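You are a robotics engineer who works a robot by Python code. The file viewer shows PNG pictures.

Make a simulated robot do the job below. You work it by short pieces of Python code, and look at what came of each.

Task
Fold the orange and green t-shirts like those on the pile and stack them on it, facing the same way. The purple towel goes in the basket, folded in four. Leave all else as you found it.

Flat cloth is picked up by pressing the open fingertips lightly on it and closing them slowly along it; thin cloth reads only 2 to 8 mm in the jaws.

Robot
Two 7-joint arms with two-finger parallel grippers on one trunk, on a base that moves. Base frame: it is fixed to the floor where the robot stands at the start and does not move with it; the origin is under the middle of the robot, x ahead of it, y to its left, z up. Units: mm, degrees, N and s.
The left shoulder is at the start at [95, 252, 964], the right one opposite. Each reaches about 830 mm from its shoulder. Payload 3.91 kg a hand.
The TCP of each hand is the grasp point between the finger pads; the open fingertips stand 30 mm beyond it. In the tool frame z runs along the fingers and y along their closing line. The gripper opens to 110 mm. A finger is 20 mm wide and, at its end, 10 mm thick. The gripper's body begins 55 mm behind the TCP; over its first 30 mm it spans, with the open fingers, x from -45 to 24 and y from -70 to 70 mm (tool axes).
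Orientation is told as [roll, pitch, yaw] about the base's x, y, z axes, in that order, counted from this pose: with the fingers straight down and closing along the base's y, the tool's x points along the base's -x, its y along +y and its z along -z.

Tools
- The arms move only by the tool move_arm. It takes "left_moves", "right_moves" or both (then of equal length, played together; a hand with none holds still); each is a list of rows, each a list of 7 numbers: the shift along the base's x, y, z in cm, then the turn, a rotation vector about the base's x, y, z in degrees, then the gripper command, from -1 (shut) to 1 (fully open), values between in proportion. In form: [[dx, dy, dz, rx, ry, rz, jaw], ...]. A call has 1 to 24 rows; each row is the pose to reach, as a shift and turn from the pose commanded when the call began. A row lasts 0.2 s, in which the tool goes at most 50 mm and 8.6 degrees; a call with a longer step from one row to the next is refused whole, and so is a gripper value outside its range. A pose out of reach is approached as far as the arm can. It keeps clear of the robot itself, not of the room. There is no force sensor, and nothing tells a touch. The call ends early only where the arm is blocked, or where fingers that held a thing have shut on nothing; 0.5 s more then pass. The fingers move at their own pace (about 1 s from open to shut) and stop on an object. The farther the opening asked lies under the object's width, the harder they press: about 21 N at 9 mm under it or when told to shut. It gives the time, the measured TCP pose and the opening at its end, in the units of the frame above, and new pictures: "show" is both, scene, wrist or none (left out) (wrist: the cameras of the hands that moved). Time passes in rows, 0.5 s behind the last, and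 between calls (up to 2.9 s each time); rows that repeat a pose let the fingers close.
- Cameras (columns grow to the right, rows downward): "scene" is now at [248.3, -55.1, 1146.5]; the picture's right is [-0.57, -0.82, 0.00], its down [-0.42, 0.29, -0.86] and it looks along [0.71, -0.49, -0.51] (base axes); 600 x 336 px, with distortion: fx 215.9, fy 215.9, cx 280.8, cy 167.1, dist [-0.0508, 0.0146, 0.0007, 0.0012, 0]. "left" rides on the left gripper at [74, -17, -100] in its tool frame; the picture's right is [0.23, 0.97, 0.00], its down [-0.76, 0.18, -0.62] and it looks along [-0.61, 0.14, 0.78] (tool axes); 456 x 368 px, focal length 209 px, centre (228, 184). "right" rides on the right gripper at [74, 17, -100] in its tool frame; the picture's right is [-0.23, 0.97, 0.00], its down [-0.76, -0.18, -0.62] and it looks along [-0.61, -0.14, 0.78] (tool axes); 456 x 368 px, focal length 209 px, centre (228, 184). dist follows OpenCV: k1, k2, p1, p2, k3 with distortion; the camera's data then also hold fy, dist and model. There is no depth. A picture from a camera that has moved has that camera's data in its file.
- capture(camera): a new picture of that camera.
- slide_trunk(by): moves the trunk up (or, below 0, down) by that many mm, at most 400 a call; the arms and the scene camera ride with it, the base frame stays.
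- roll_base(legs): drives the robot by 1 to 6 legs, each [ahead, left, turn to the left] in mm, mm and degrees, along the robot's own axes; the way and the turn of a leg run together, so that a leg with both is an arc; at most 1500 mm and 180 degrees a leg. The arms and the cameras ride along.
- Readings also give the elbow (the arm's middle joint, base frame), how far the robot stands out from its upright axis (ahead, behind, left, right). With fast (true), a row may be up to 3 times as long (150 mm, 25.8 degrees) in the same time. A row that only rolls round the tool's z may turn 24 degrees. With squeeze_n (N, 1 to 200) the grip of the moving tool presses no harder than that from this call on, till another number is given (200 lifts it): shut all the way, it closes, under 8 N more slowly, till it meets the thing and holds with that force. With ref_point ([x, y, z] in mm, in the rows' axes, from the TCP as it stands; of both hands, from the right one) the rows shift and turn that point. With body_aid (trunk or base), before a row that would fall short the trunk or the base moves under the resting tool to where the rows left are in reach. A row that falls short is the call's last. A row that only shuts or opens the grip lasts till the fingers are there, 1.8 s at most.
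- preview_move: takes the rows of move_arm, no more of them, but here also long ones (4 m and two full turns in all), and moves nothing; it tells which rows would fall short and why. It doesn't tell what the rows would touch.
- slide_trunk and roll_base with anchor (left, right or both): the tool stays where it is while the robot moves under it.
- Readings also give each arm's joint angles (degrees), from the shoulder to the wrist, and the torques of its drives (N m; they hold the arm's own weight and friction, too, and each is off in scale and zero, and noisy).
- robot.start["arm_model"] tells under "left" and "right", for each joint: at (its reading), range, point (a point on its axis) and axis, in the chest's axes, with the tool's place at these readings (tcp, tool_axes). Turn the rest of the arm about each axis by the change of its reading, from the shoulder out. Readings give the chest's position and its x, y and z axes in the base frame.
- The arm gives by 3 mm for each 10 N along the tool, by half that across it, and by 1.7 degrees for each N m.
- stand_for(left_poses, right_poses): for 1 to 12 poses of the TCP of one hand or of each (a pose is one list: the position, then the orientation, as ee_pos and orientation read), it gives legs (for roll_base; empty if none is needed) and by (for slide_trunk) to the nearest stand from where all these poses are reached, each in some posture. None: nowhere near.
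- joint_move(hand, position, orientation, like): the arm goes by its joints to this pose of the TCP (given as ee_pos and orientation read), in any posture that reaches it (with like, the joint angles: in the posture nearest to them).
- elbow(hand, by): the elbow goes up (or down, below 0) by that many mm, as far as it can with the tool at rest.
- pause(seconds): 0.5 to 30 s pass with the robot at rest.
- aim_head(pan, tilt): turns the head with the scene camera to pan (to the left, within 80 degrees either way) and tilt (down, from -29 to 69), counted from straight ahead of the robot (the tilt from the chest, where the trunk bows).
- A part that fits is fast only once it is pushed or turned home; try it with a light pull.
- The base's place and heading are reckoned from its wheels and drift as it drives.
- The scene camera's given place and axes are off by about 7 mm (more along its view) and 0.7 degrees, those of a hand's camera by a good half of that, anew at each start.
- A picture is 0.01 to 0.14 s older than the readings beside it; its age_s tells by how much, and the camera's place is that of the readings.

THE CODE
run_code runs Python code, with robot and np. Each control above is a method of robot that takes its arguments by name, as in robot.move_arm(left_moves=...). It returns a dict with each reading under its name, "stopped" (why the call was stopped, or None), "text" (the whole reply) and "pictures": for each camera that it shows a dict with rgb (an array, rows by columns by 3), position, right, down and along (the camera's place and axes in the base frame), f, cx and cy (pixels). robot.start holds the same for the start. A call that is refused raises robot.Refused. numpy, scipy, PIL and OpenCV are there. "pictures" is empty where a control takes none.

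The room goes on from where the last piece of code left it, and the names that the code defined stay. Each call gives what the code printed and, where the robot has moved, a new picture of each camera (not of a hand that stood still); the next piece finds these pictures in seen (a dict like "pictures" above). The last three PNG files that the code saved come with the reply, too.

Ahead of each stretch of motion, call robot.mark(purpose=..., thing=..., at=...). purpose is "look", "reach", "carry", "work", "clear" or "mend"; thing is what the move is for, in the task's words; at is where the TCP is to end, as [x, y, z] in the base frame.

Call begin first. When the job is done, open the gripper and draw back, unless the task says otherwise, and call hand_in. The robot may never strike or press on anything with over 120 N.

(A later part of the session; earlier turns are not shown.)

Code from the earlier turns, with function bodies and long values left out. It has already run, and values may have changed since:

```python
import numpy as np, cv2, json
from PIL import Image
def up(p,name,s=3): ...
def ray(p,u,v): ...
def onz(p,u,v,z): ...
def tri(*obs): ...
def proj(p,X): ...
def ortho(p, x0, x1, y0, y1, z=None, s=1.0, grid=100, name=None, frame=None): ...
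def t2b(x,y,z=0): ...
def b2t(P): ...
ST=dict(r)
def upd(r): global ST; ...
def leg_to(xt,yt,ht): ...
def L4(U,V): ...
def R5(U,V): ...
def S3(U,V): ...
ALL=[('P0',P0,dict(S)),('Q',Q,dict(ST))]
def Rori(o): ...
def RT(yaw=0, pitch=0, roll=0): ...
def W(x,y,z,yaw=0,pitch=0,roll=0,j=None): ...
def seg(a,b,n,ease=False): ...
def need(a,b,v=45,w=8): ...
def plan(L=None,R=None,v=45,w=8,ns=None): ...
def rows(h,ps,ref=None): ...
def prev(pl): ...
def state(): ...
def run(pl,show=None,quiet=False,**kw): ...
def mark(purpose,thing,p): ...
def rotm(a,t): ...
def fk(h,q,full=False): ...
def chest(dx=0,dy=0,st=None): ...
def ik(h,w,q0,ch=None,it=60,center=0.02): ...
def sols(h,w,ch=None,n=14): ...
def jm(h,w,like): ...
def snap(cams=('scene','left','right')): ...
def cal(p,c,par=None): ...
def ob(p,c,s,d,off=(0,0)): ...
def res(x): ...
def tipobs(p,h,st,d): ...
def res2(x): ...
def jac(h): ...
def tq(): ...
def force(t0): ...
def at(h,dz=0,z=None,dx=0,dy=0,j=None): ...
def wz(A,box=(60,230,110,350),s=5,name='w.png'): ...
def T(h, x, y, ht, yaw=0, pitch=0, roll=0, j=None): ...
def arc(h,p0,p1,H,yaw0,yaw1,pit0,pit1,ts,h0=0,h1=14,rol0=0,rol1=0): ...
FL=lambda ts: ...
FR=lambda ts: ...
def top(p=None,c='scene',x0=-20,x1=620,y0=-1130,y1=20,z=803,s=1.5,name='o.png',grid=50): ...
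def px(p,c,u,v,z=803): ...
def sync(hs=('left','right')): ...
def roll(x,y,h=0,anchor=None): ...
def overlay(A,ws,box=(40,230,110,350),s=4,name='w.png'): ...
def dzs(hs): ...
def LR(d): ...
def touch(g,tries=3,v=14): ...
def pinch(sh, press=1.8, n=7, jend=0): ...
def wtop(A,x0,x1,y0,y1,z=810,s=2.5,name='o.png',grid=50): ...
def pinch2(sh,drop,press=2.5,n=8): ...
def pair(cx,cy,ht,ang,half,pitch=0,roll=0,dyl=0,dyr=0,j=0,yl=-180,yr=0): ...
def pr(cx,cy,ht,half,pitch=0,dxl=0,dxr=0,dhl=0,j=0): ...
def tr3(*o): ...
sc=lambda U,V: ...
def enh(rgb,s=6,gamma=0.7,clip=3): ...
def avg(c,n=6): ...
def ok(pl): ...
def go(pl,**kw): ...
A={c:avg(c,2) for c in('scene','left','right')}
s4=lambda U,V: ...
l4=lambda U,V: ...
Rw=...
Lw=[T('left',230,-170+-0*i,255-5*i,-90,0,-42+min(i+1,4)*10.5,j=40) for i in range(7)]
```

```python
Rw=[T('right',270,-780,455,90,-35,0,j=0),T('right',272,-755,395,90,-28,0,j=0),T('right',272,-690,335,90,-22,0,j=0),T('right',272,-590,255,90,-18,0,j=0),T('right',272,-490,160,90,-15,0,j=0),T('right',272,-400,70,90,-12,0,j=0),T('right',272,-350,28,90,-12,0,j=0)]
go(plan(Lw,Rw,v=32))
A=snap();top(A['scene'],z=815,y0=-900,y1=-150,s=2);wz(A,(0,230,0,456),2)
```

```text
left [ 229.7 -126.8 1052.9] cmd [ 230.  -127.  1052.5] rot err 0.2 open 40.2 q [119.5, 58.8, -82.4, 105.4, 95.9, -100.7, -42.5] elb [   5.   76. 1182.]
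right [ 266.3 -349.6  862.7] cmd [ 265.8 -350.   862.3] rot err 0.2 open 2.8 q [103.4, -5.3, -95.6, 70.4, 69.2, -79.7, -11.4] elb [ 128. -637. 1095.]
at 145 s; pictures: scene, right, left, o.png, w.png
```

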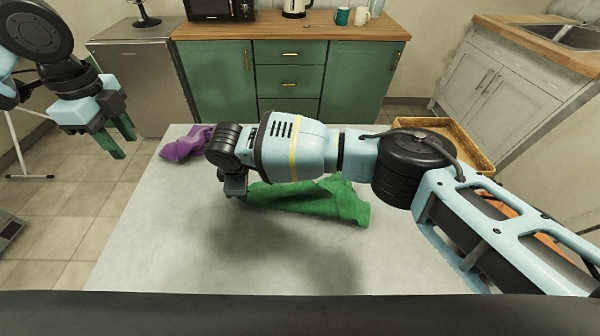

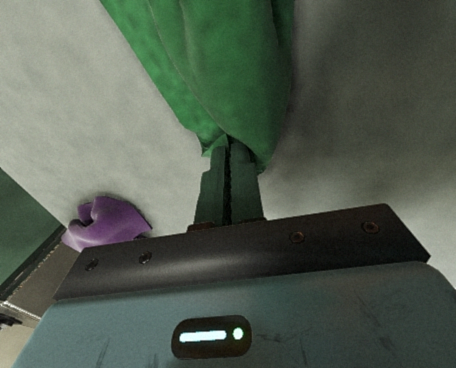

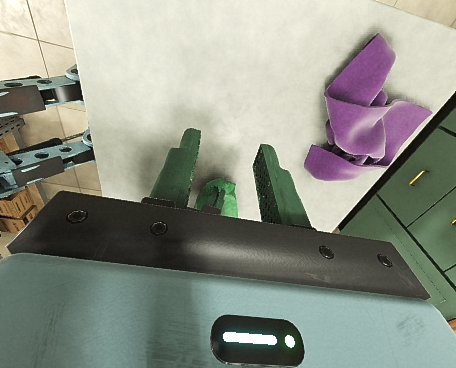

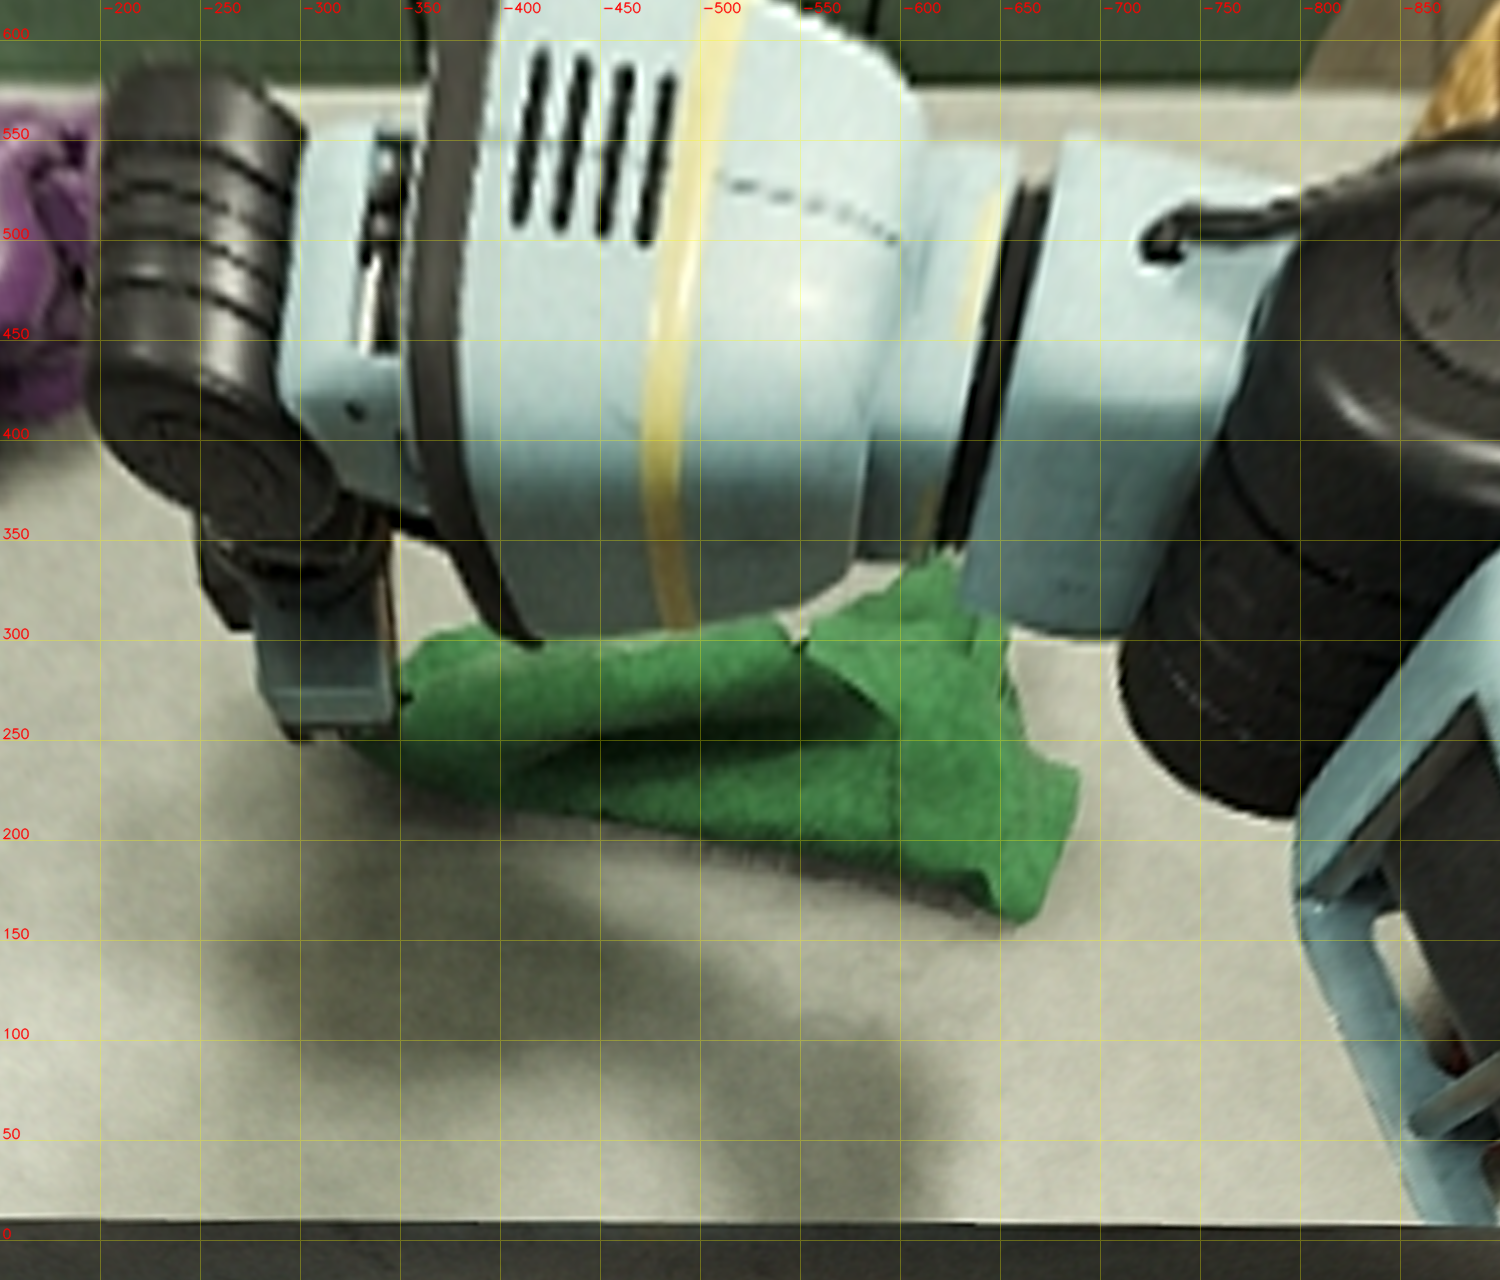

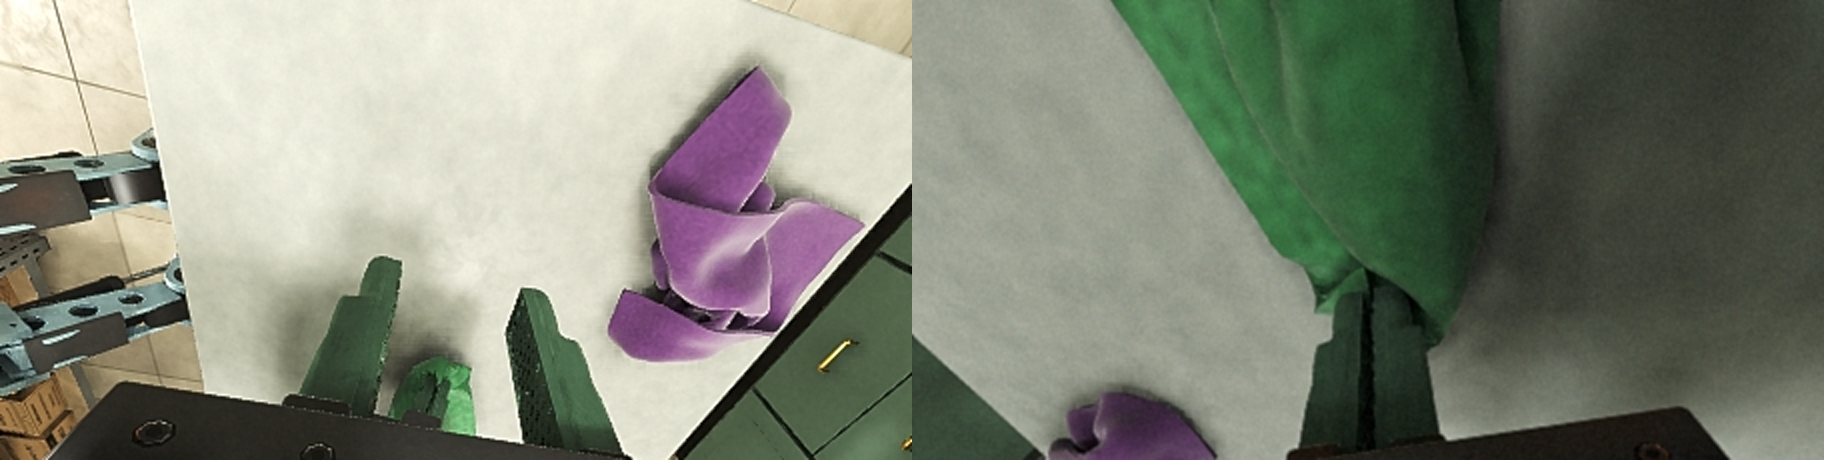

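```python
Rw=[T('right',272,-349,30,90,-12,0,j=30),T('right',268,-380,110,90,-8,0,j=50),T('right',240,-680,230,90,0,0,j=60)]
Lw=[T('left',230,-127,225,-90,0,0,j=44),T('left',235,-160,225,-90,0,0,j=50),T('left',260,-330,230,-90,0,0,j=60)]
mark('clear','green t-shirt, hem',Rw[-1])
go(plan(Lw,Rw,v=[10,30,42],ns=[2,0,0]))
A={c:avg(c,3) for c in('scene','left','right')};ALL.append((len(ALL),A,dict(ST)))
Image.fromarray(enh(A['scene']['rgb'][140:245,210:390],9,clip=2)).save('s.png')
Image.fromarray(enh(A['left']['rgb'][0:230,100:350],5,clip=2)).save('l.png');Image.fromarray(enh(A['right']['rgb'][0:230,100:350],5,clip=2)).save('r.png')
```

```text
left [ 260.  -329.2 1057.5] cmd [ 260.  -330.  1057.5] rot err 0.1 open 60.2 q [120.5, 28.1, -84.2, 93.9, 96.1, -98.5, -23.4] elb [ 112.  -63. 1200.]
right [ 240.  -678.6 1065.3] cmd [ 240. -680. 1065.] rot err 0.3 open 60.5 q [118.2, 46.1, -79.4, 103.3, 95.9, -102.5, -32.3] elb [  56. -917. 1186.]
at 149 s; pictures: scene, right, left, s.png, l.png, r.png
```

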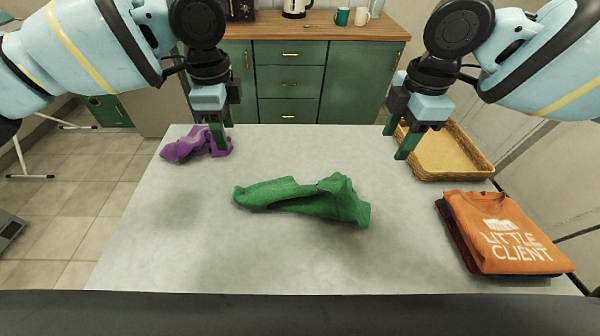

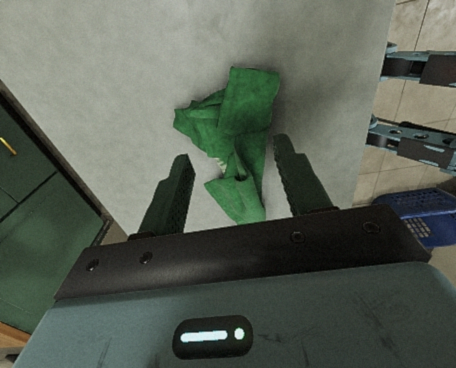

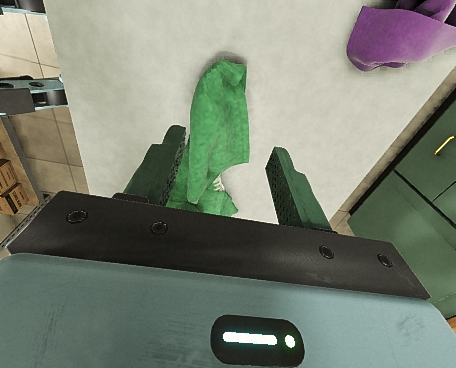

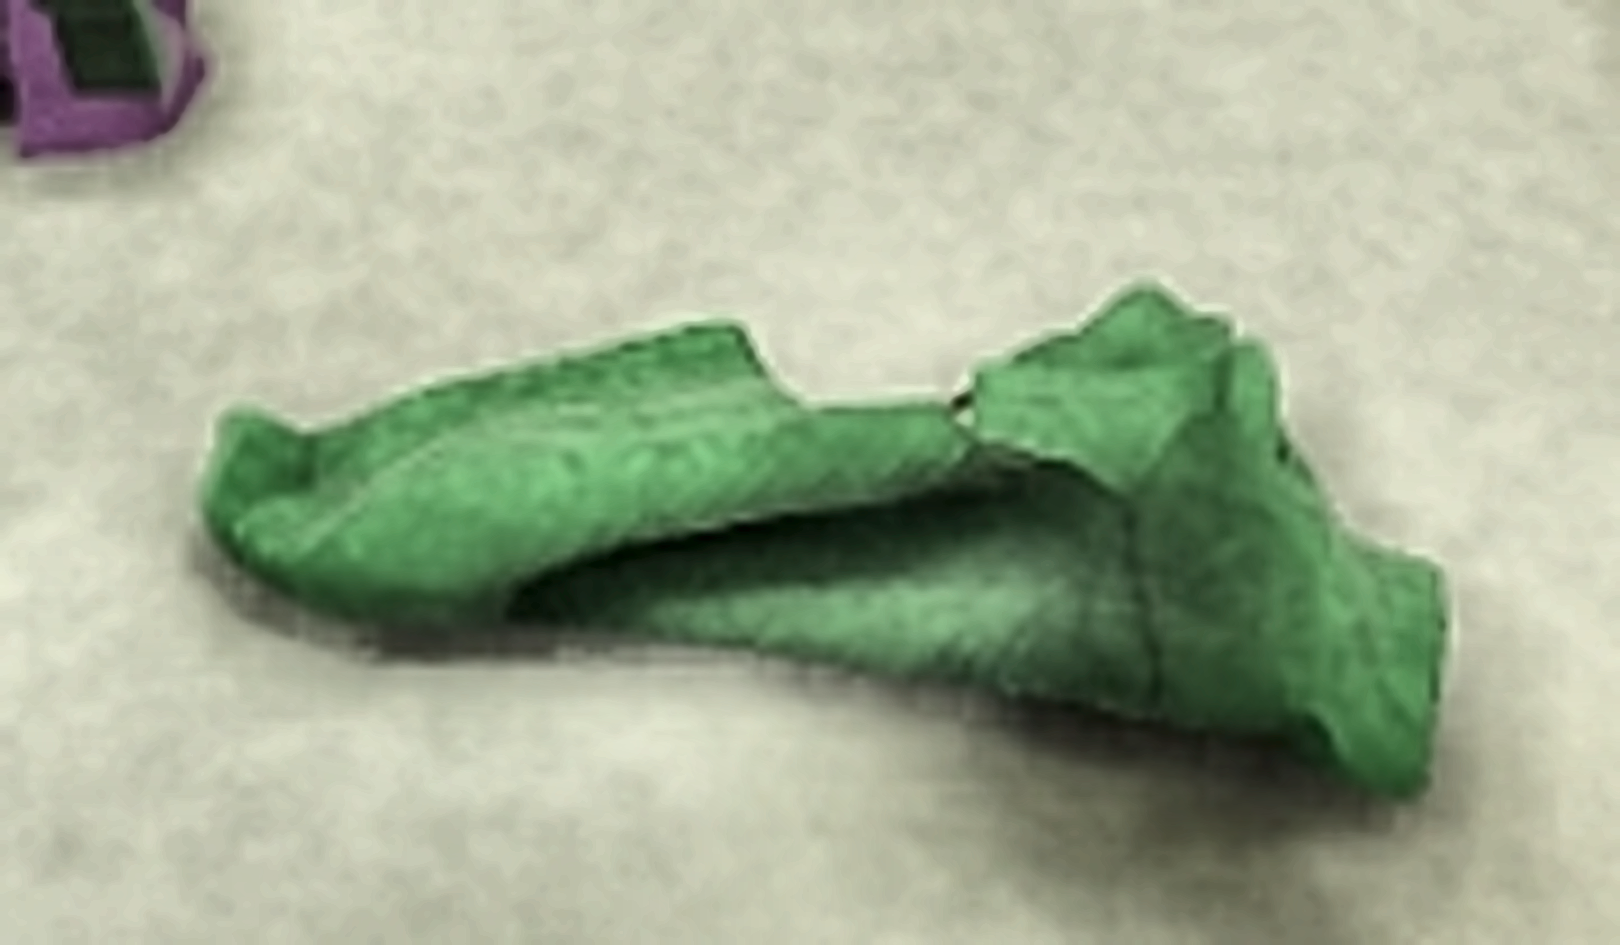

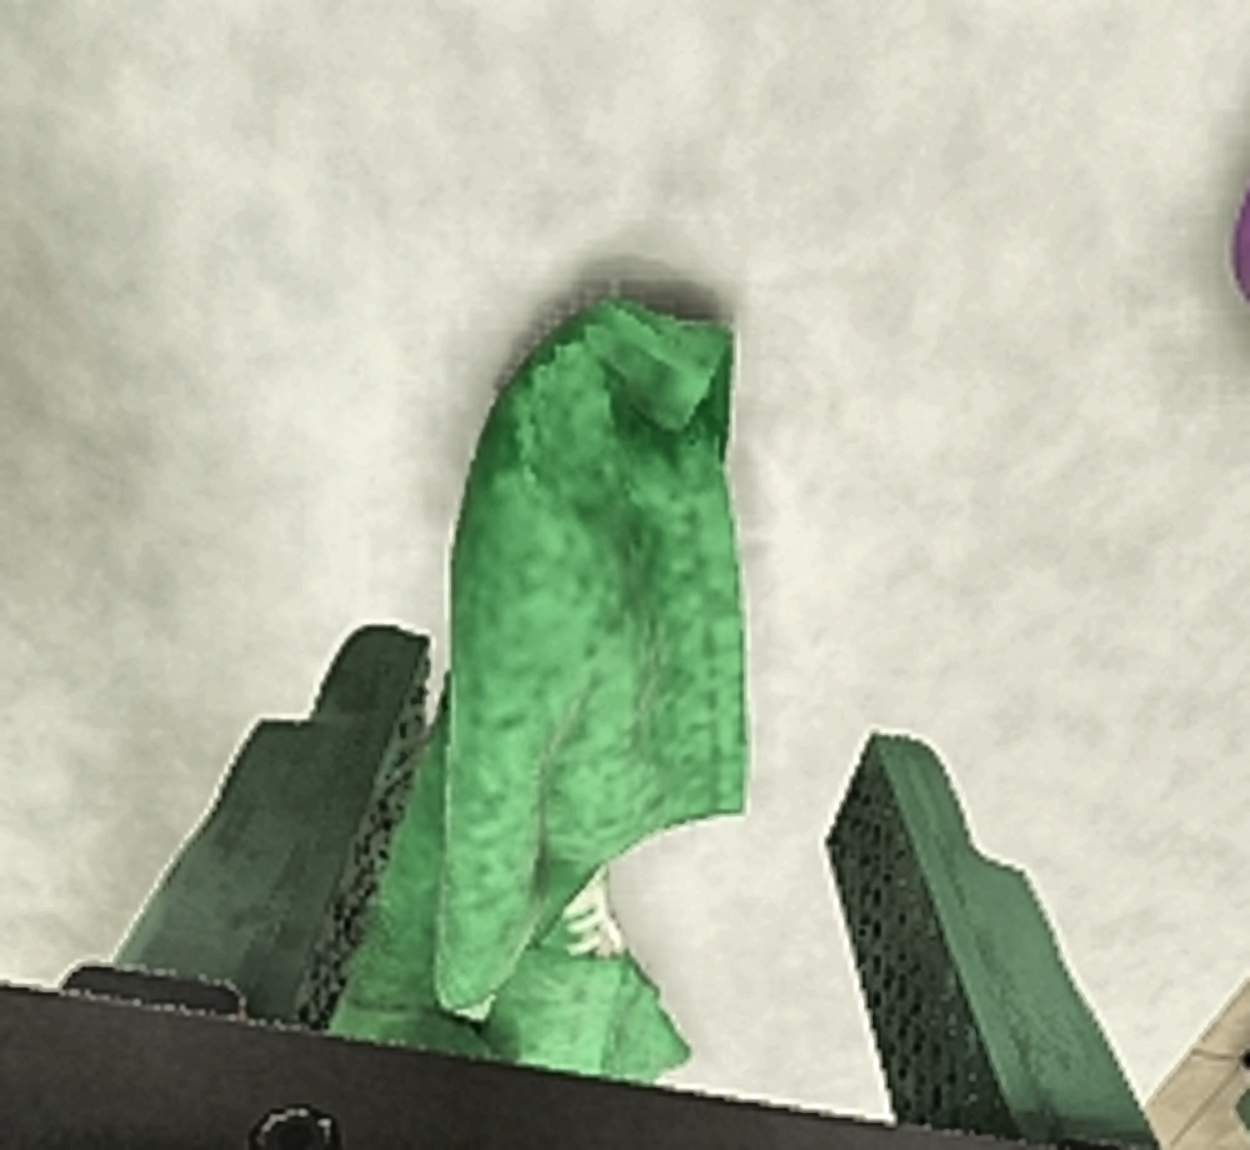

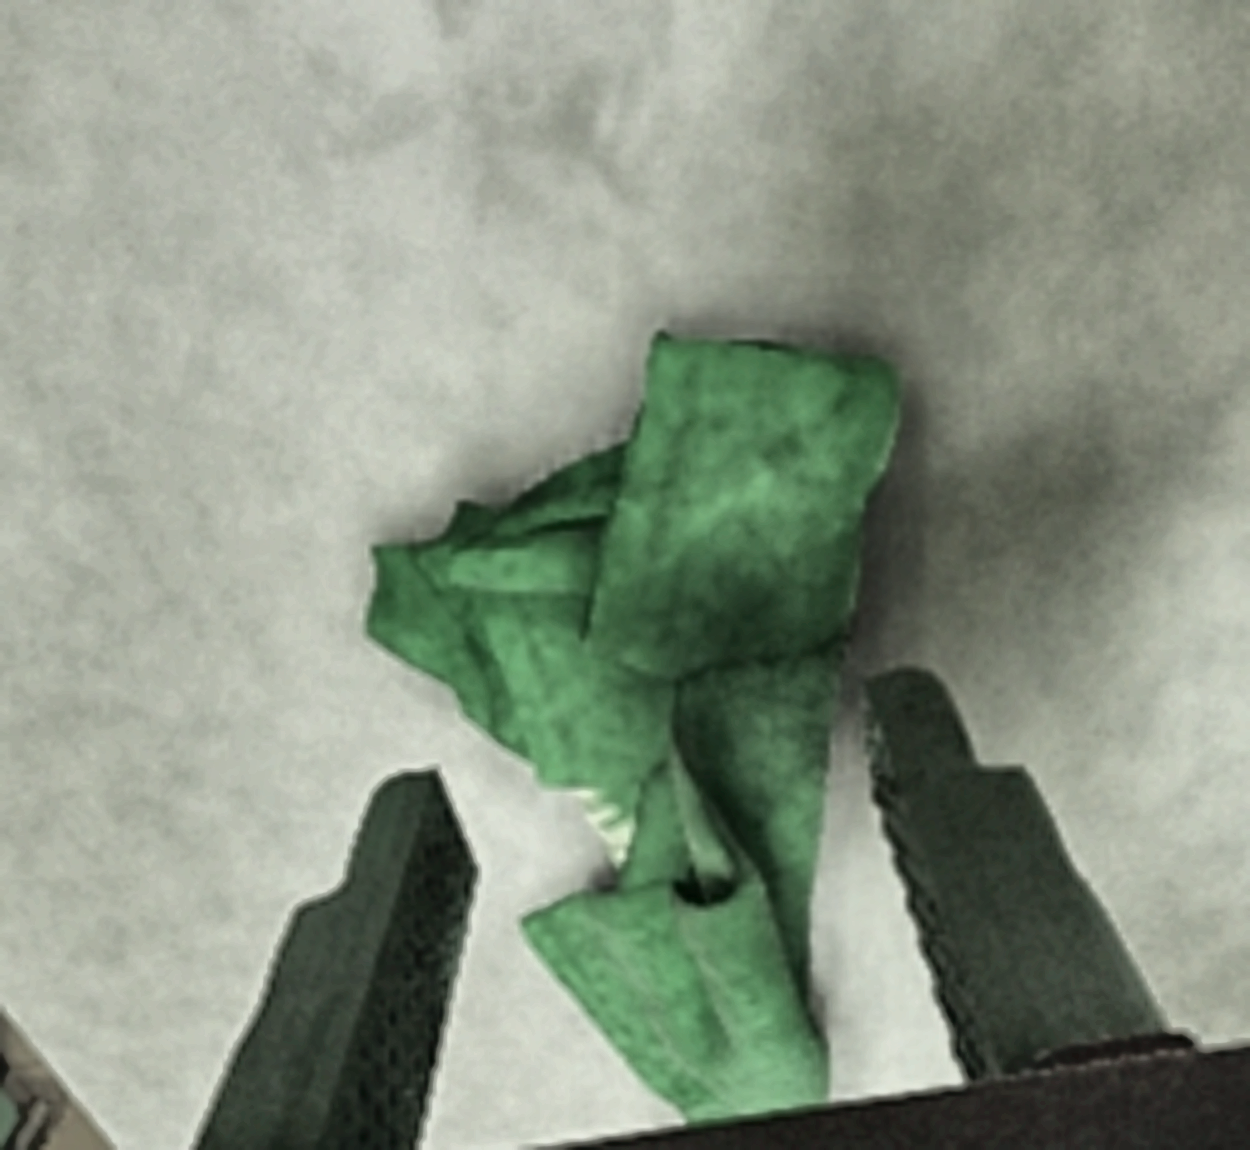

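```python
s9=lambda U,V:('scene',210+U/9-.5,140+V/9-.5);l5=lambda U,V:('left',100+U/5,V/5);r5=lambda U,V:('right',100+U/5,V/5)
print('A',tr3(s9(738,325),l5(745,811),r5(524,922)))
print('fold end',tr3(s9(960,430),l5(465,1008),r5(700,890)))
print('left end',tr3(s9(232,410),l5(733,328)))
print('far tip',tr3(s9(1148,285),l5(690,1052),r5(366,632)))
print('near sleeve corners',tr3(s9(1440,565),r5(660,333)),tr3(s9(1410,795),r5(895,365)))
print('cuff far',tr3(s9(978,375),r5(538,785)))
wtop(A,100,420,-740,-280,z=820,s=2)
```

```text
A (array([ 342.1, -478.7,  793.3]), [2.0, 3.0, 1.2])
fold end (array([ 247. , -537.7,  871.1]), [0.9, 6.2, 6.9])
left end (array([ 285.4, -309.7,  819.9]), [4.8, 4.8])
far tip (array([ 358.6, -624.4,  793.4]), [3.7, 6.2, 2.7])
near sleeve corners (array([ 236.3, -697. ,  807.9]), [3.3, 3.3]) (array([ 165.3, -671.8,  798.7]), [2.0, 2.0])
cuff far (array([ 311.9, -557.2,  809.9]), [1.0, 1.0])
at 149 s; pictures: o.png
```

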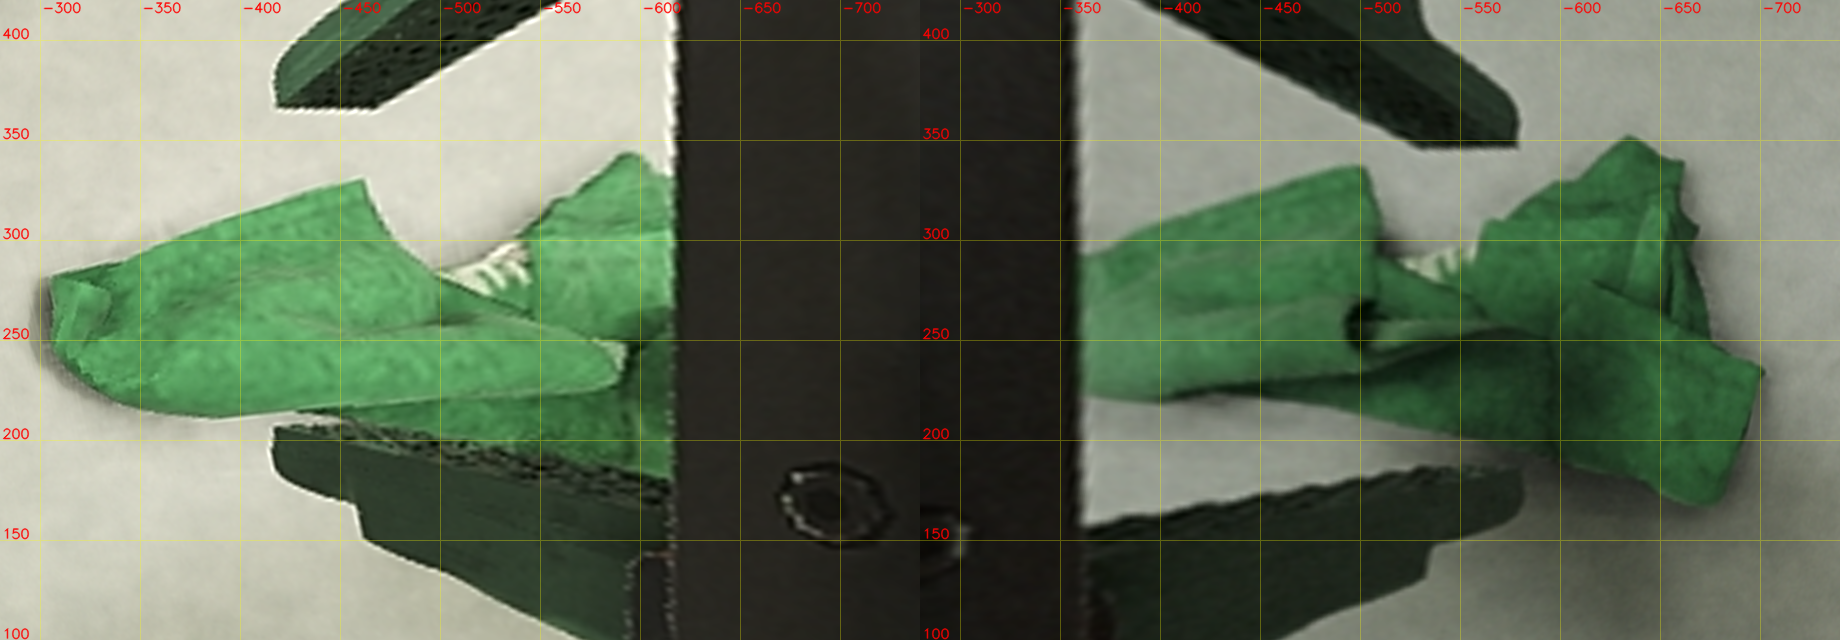

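```python
gl=T('left',325,-470,0,19,j=38)
mark('reach','green t-shirt, first hem corner',gl)
roll(-190,-440)
go(plan([T('left',325,-470,75,19,j=38)],[T('right',300,-690,215,90,0,0,j=60)],v=35))
A={c:avg(c,2) for c in('left','right')}
overlay({'left':A['left']},dict(left=gl),s=5,box=(20,230,100,356))
Image.fromarray(enh(A['left']['rgb'][20:230,100:356],5,clip=2)).save('l.png');Image.fromarray(enh(A['right']['rgb'][30:230,130:350],5,clip=2)).save('r.png')
```

```text
base [-191.9 -442.2  -15.4] None
left [ 323.8 -470.3  902.6] cmd [ 325.  -470.   902.5] rot err 0.2 open 38.2 q [107.4, 4.6, -92.5, 75.4, 84.2, -85.3, 90.2] elb [ 196. -190. 1121.]
right [ 299.  -690.3 1050.8] cmd [ 300. -690. 1050.] rot err 0.2 open 60.5 q [116.7, 49.1, -79.6, 104.6, 94.6, -101.5, -33.7] elb [ 107. -923. 1178.]
at 154 s; pictures: scene, right, left, w.png, l.png, r.png
```

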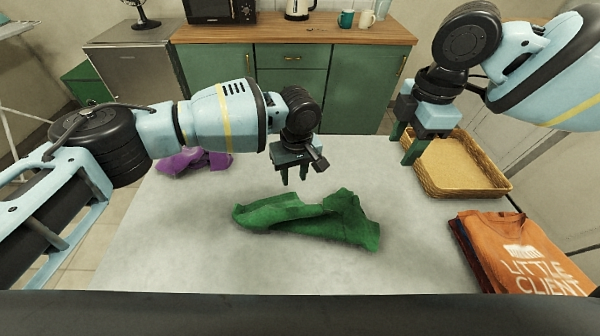

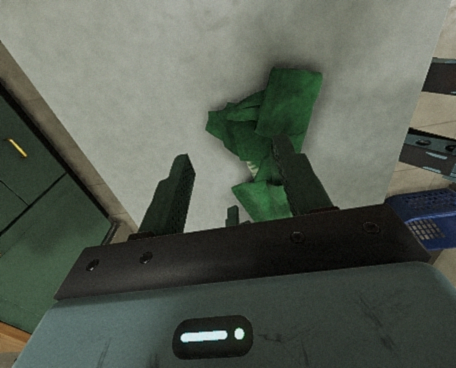

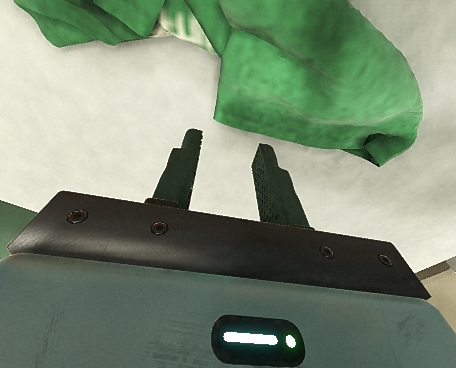

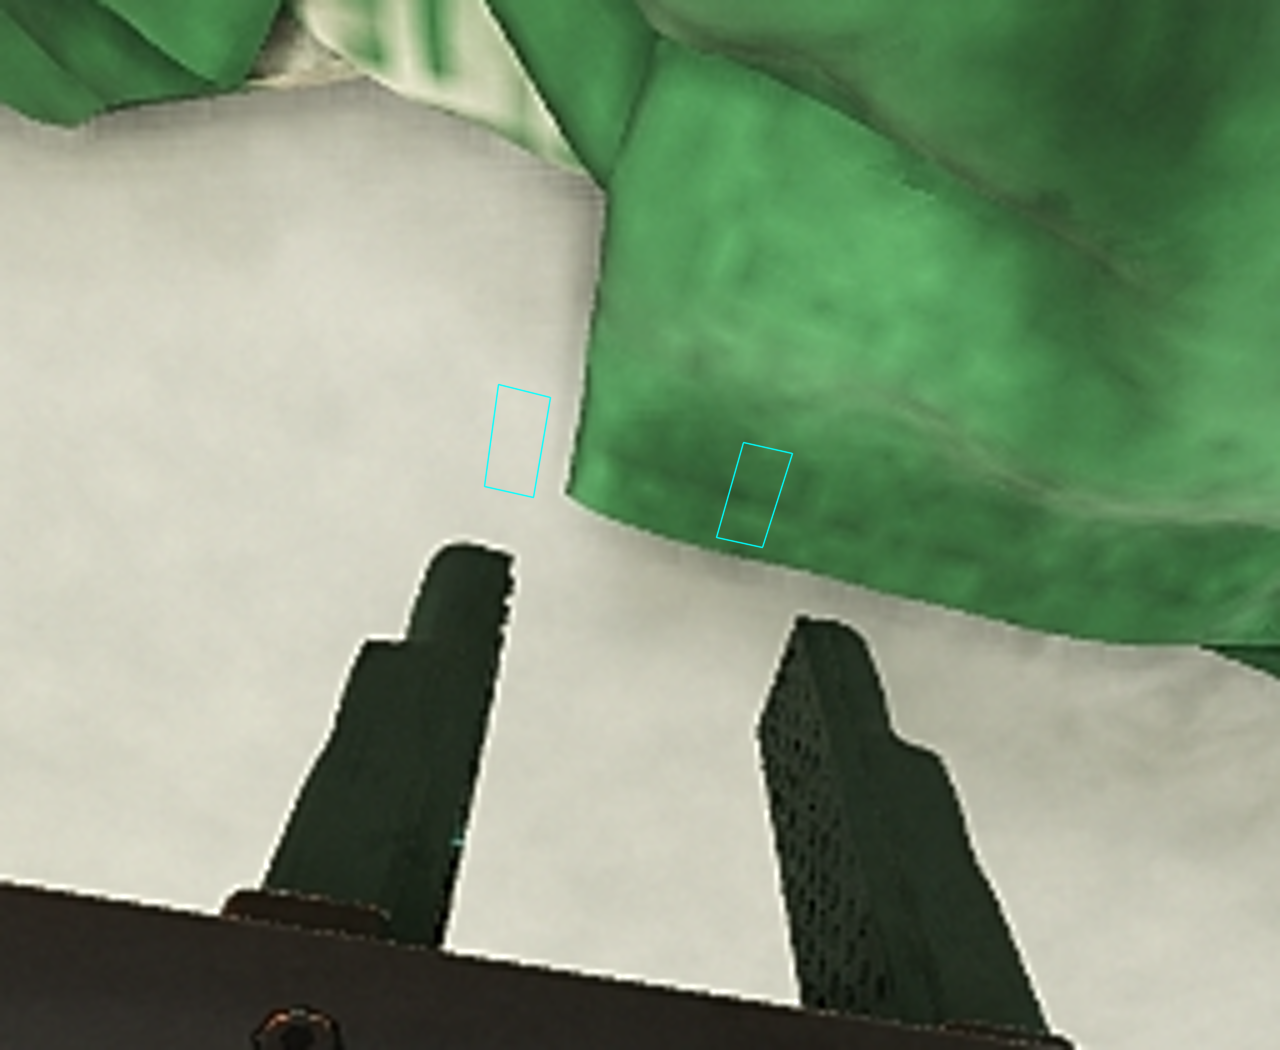

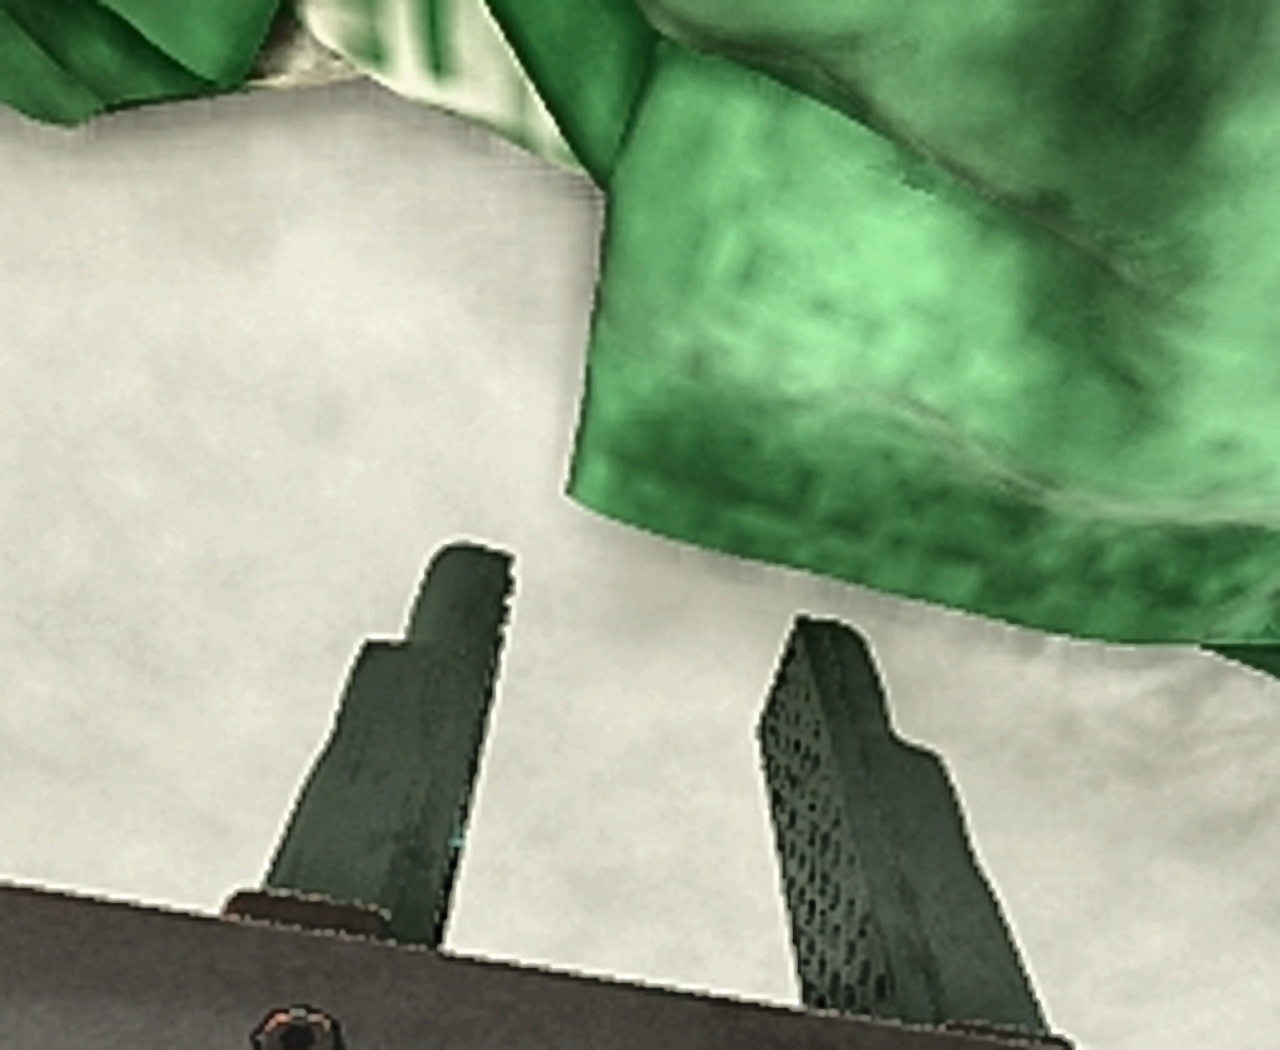

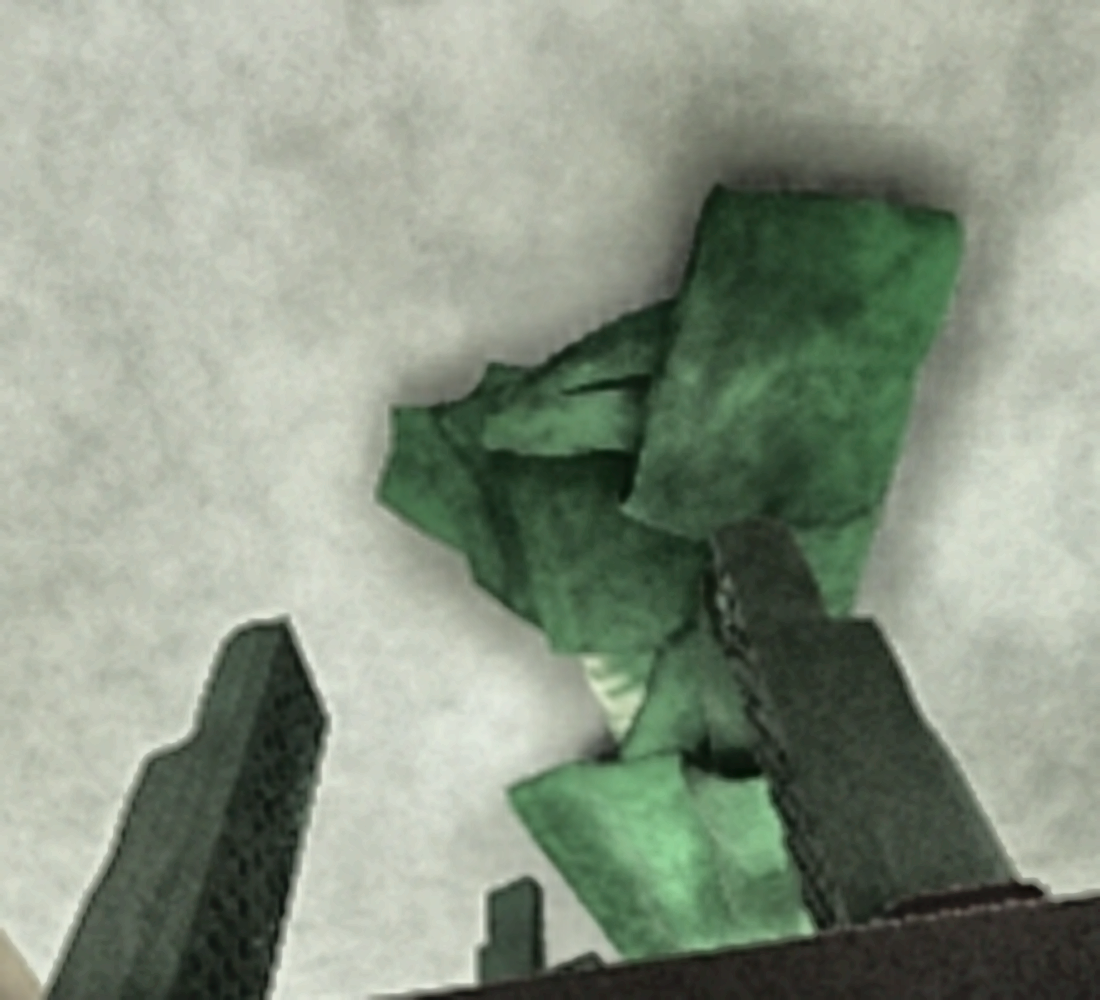

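```python
gl=T('left',319,-468,-1,19,j=38)
touch(dict(left=gl),v=22)
mark('work','green t-shirt, open the near flap by its hem corner',T('left',120,-320,40,-70))
pinch(dict(left=(-4,13)),n=6)
Lw=[T('left',305,-450,60,12,j=0),T('left',260,-425,125,-8,j=0),T('left',200,-385,140,-35,j=0),T('left',145,-345,100,-60,j=0),T('left',115,-325,55,-75,j=0)]
Rw=[T('right',300,-690+i*25,215,90,0,0,j=60) for i in range(5)]
go(plan(Lw,Rw,v=28))
A={c:avg(c,3) for c in('scene','left','right')};ALL.append((len(ALL),A,dict(ST)))
Image.fromarray(enh(A['scene']['rgb'][150:290,190:400],8,clip=2)).save('s.png')
Image.fromarray(enh(A['left']['rgb'][0:230,100:456],4,clip=2)).save('l.png');Image.fromarray(enh(A['right']['rgb'][0:230,100:400],5,clip=2)).save('r.png')
```

```text
dz {'left': np.float64(1.6)} {'left': 828.1}
left [ 313.9 -455.4  827.9] cmd [ 315.  -455.   826.3] rot err 0.1 open 4.0 q [100.8, 6.2, -96.7, 75.8, 78.8, -79.0, 90.4] elb [ 190. -181. 1082.]
right [ 298.7 -690.3 1050.9] cmd [ 300. -690. 1050.] rot err 0.2 open 60.5 q [116.6, 49.1, -79.7, 104.6, 94.5, -101.5, -33.7] elb [ 107. -923. 1178.]
left [ 113.7 -324.9  883.5] cmd [ 115.  -325.   882.5] rot err 0.1 open 4.0 q [105.6, 34.8, -101.2, 135.7, 73.5, -83.9, 27.3] elb [ 150.  -21. 1114.]
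right [ 298.8 -590.3 1050.7] cmd [ 300. -590. 1050.] rot err 0.1 open 60.5 q [117.2, 35.1, -80.5, 101.8, 94.7, -100.3, -22.5] elb [ 155. -858. 1183.]
at 161 s; pictures: scene, right, left, s.png, l.png, r.png
```

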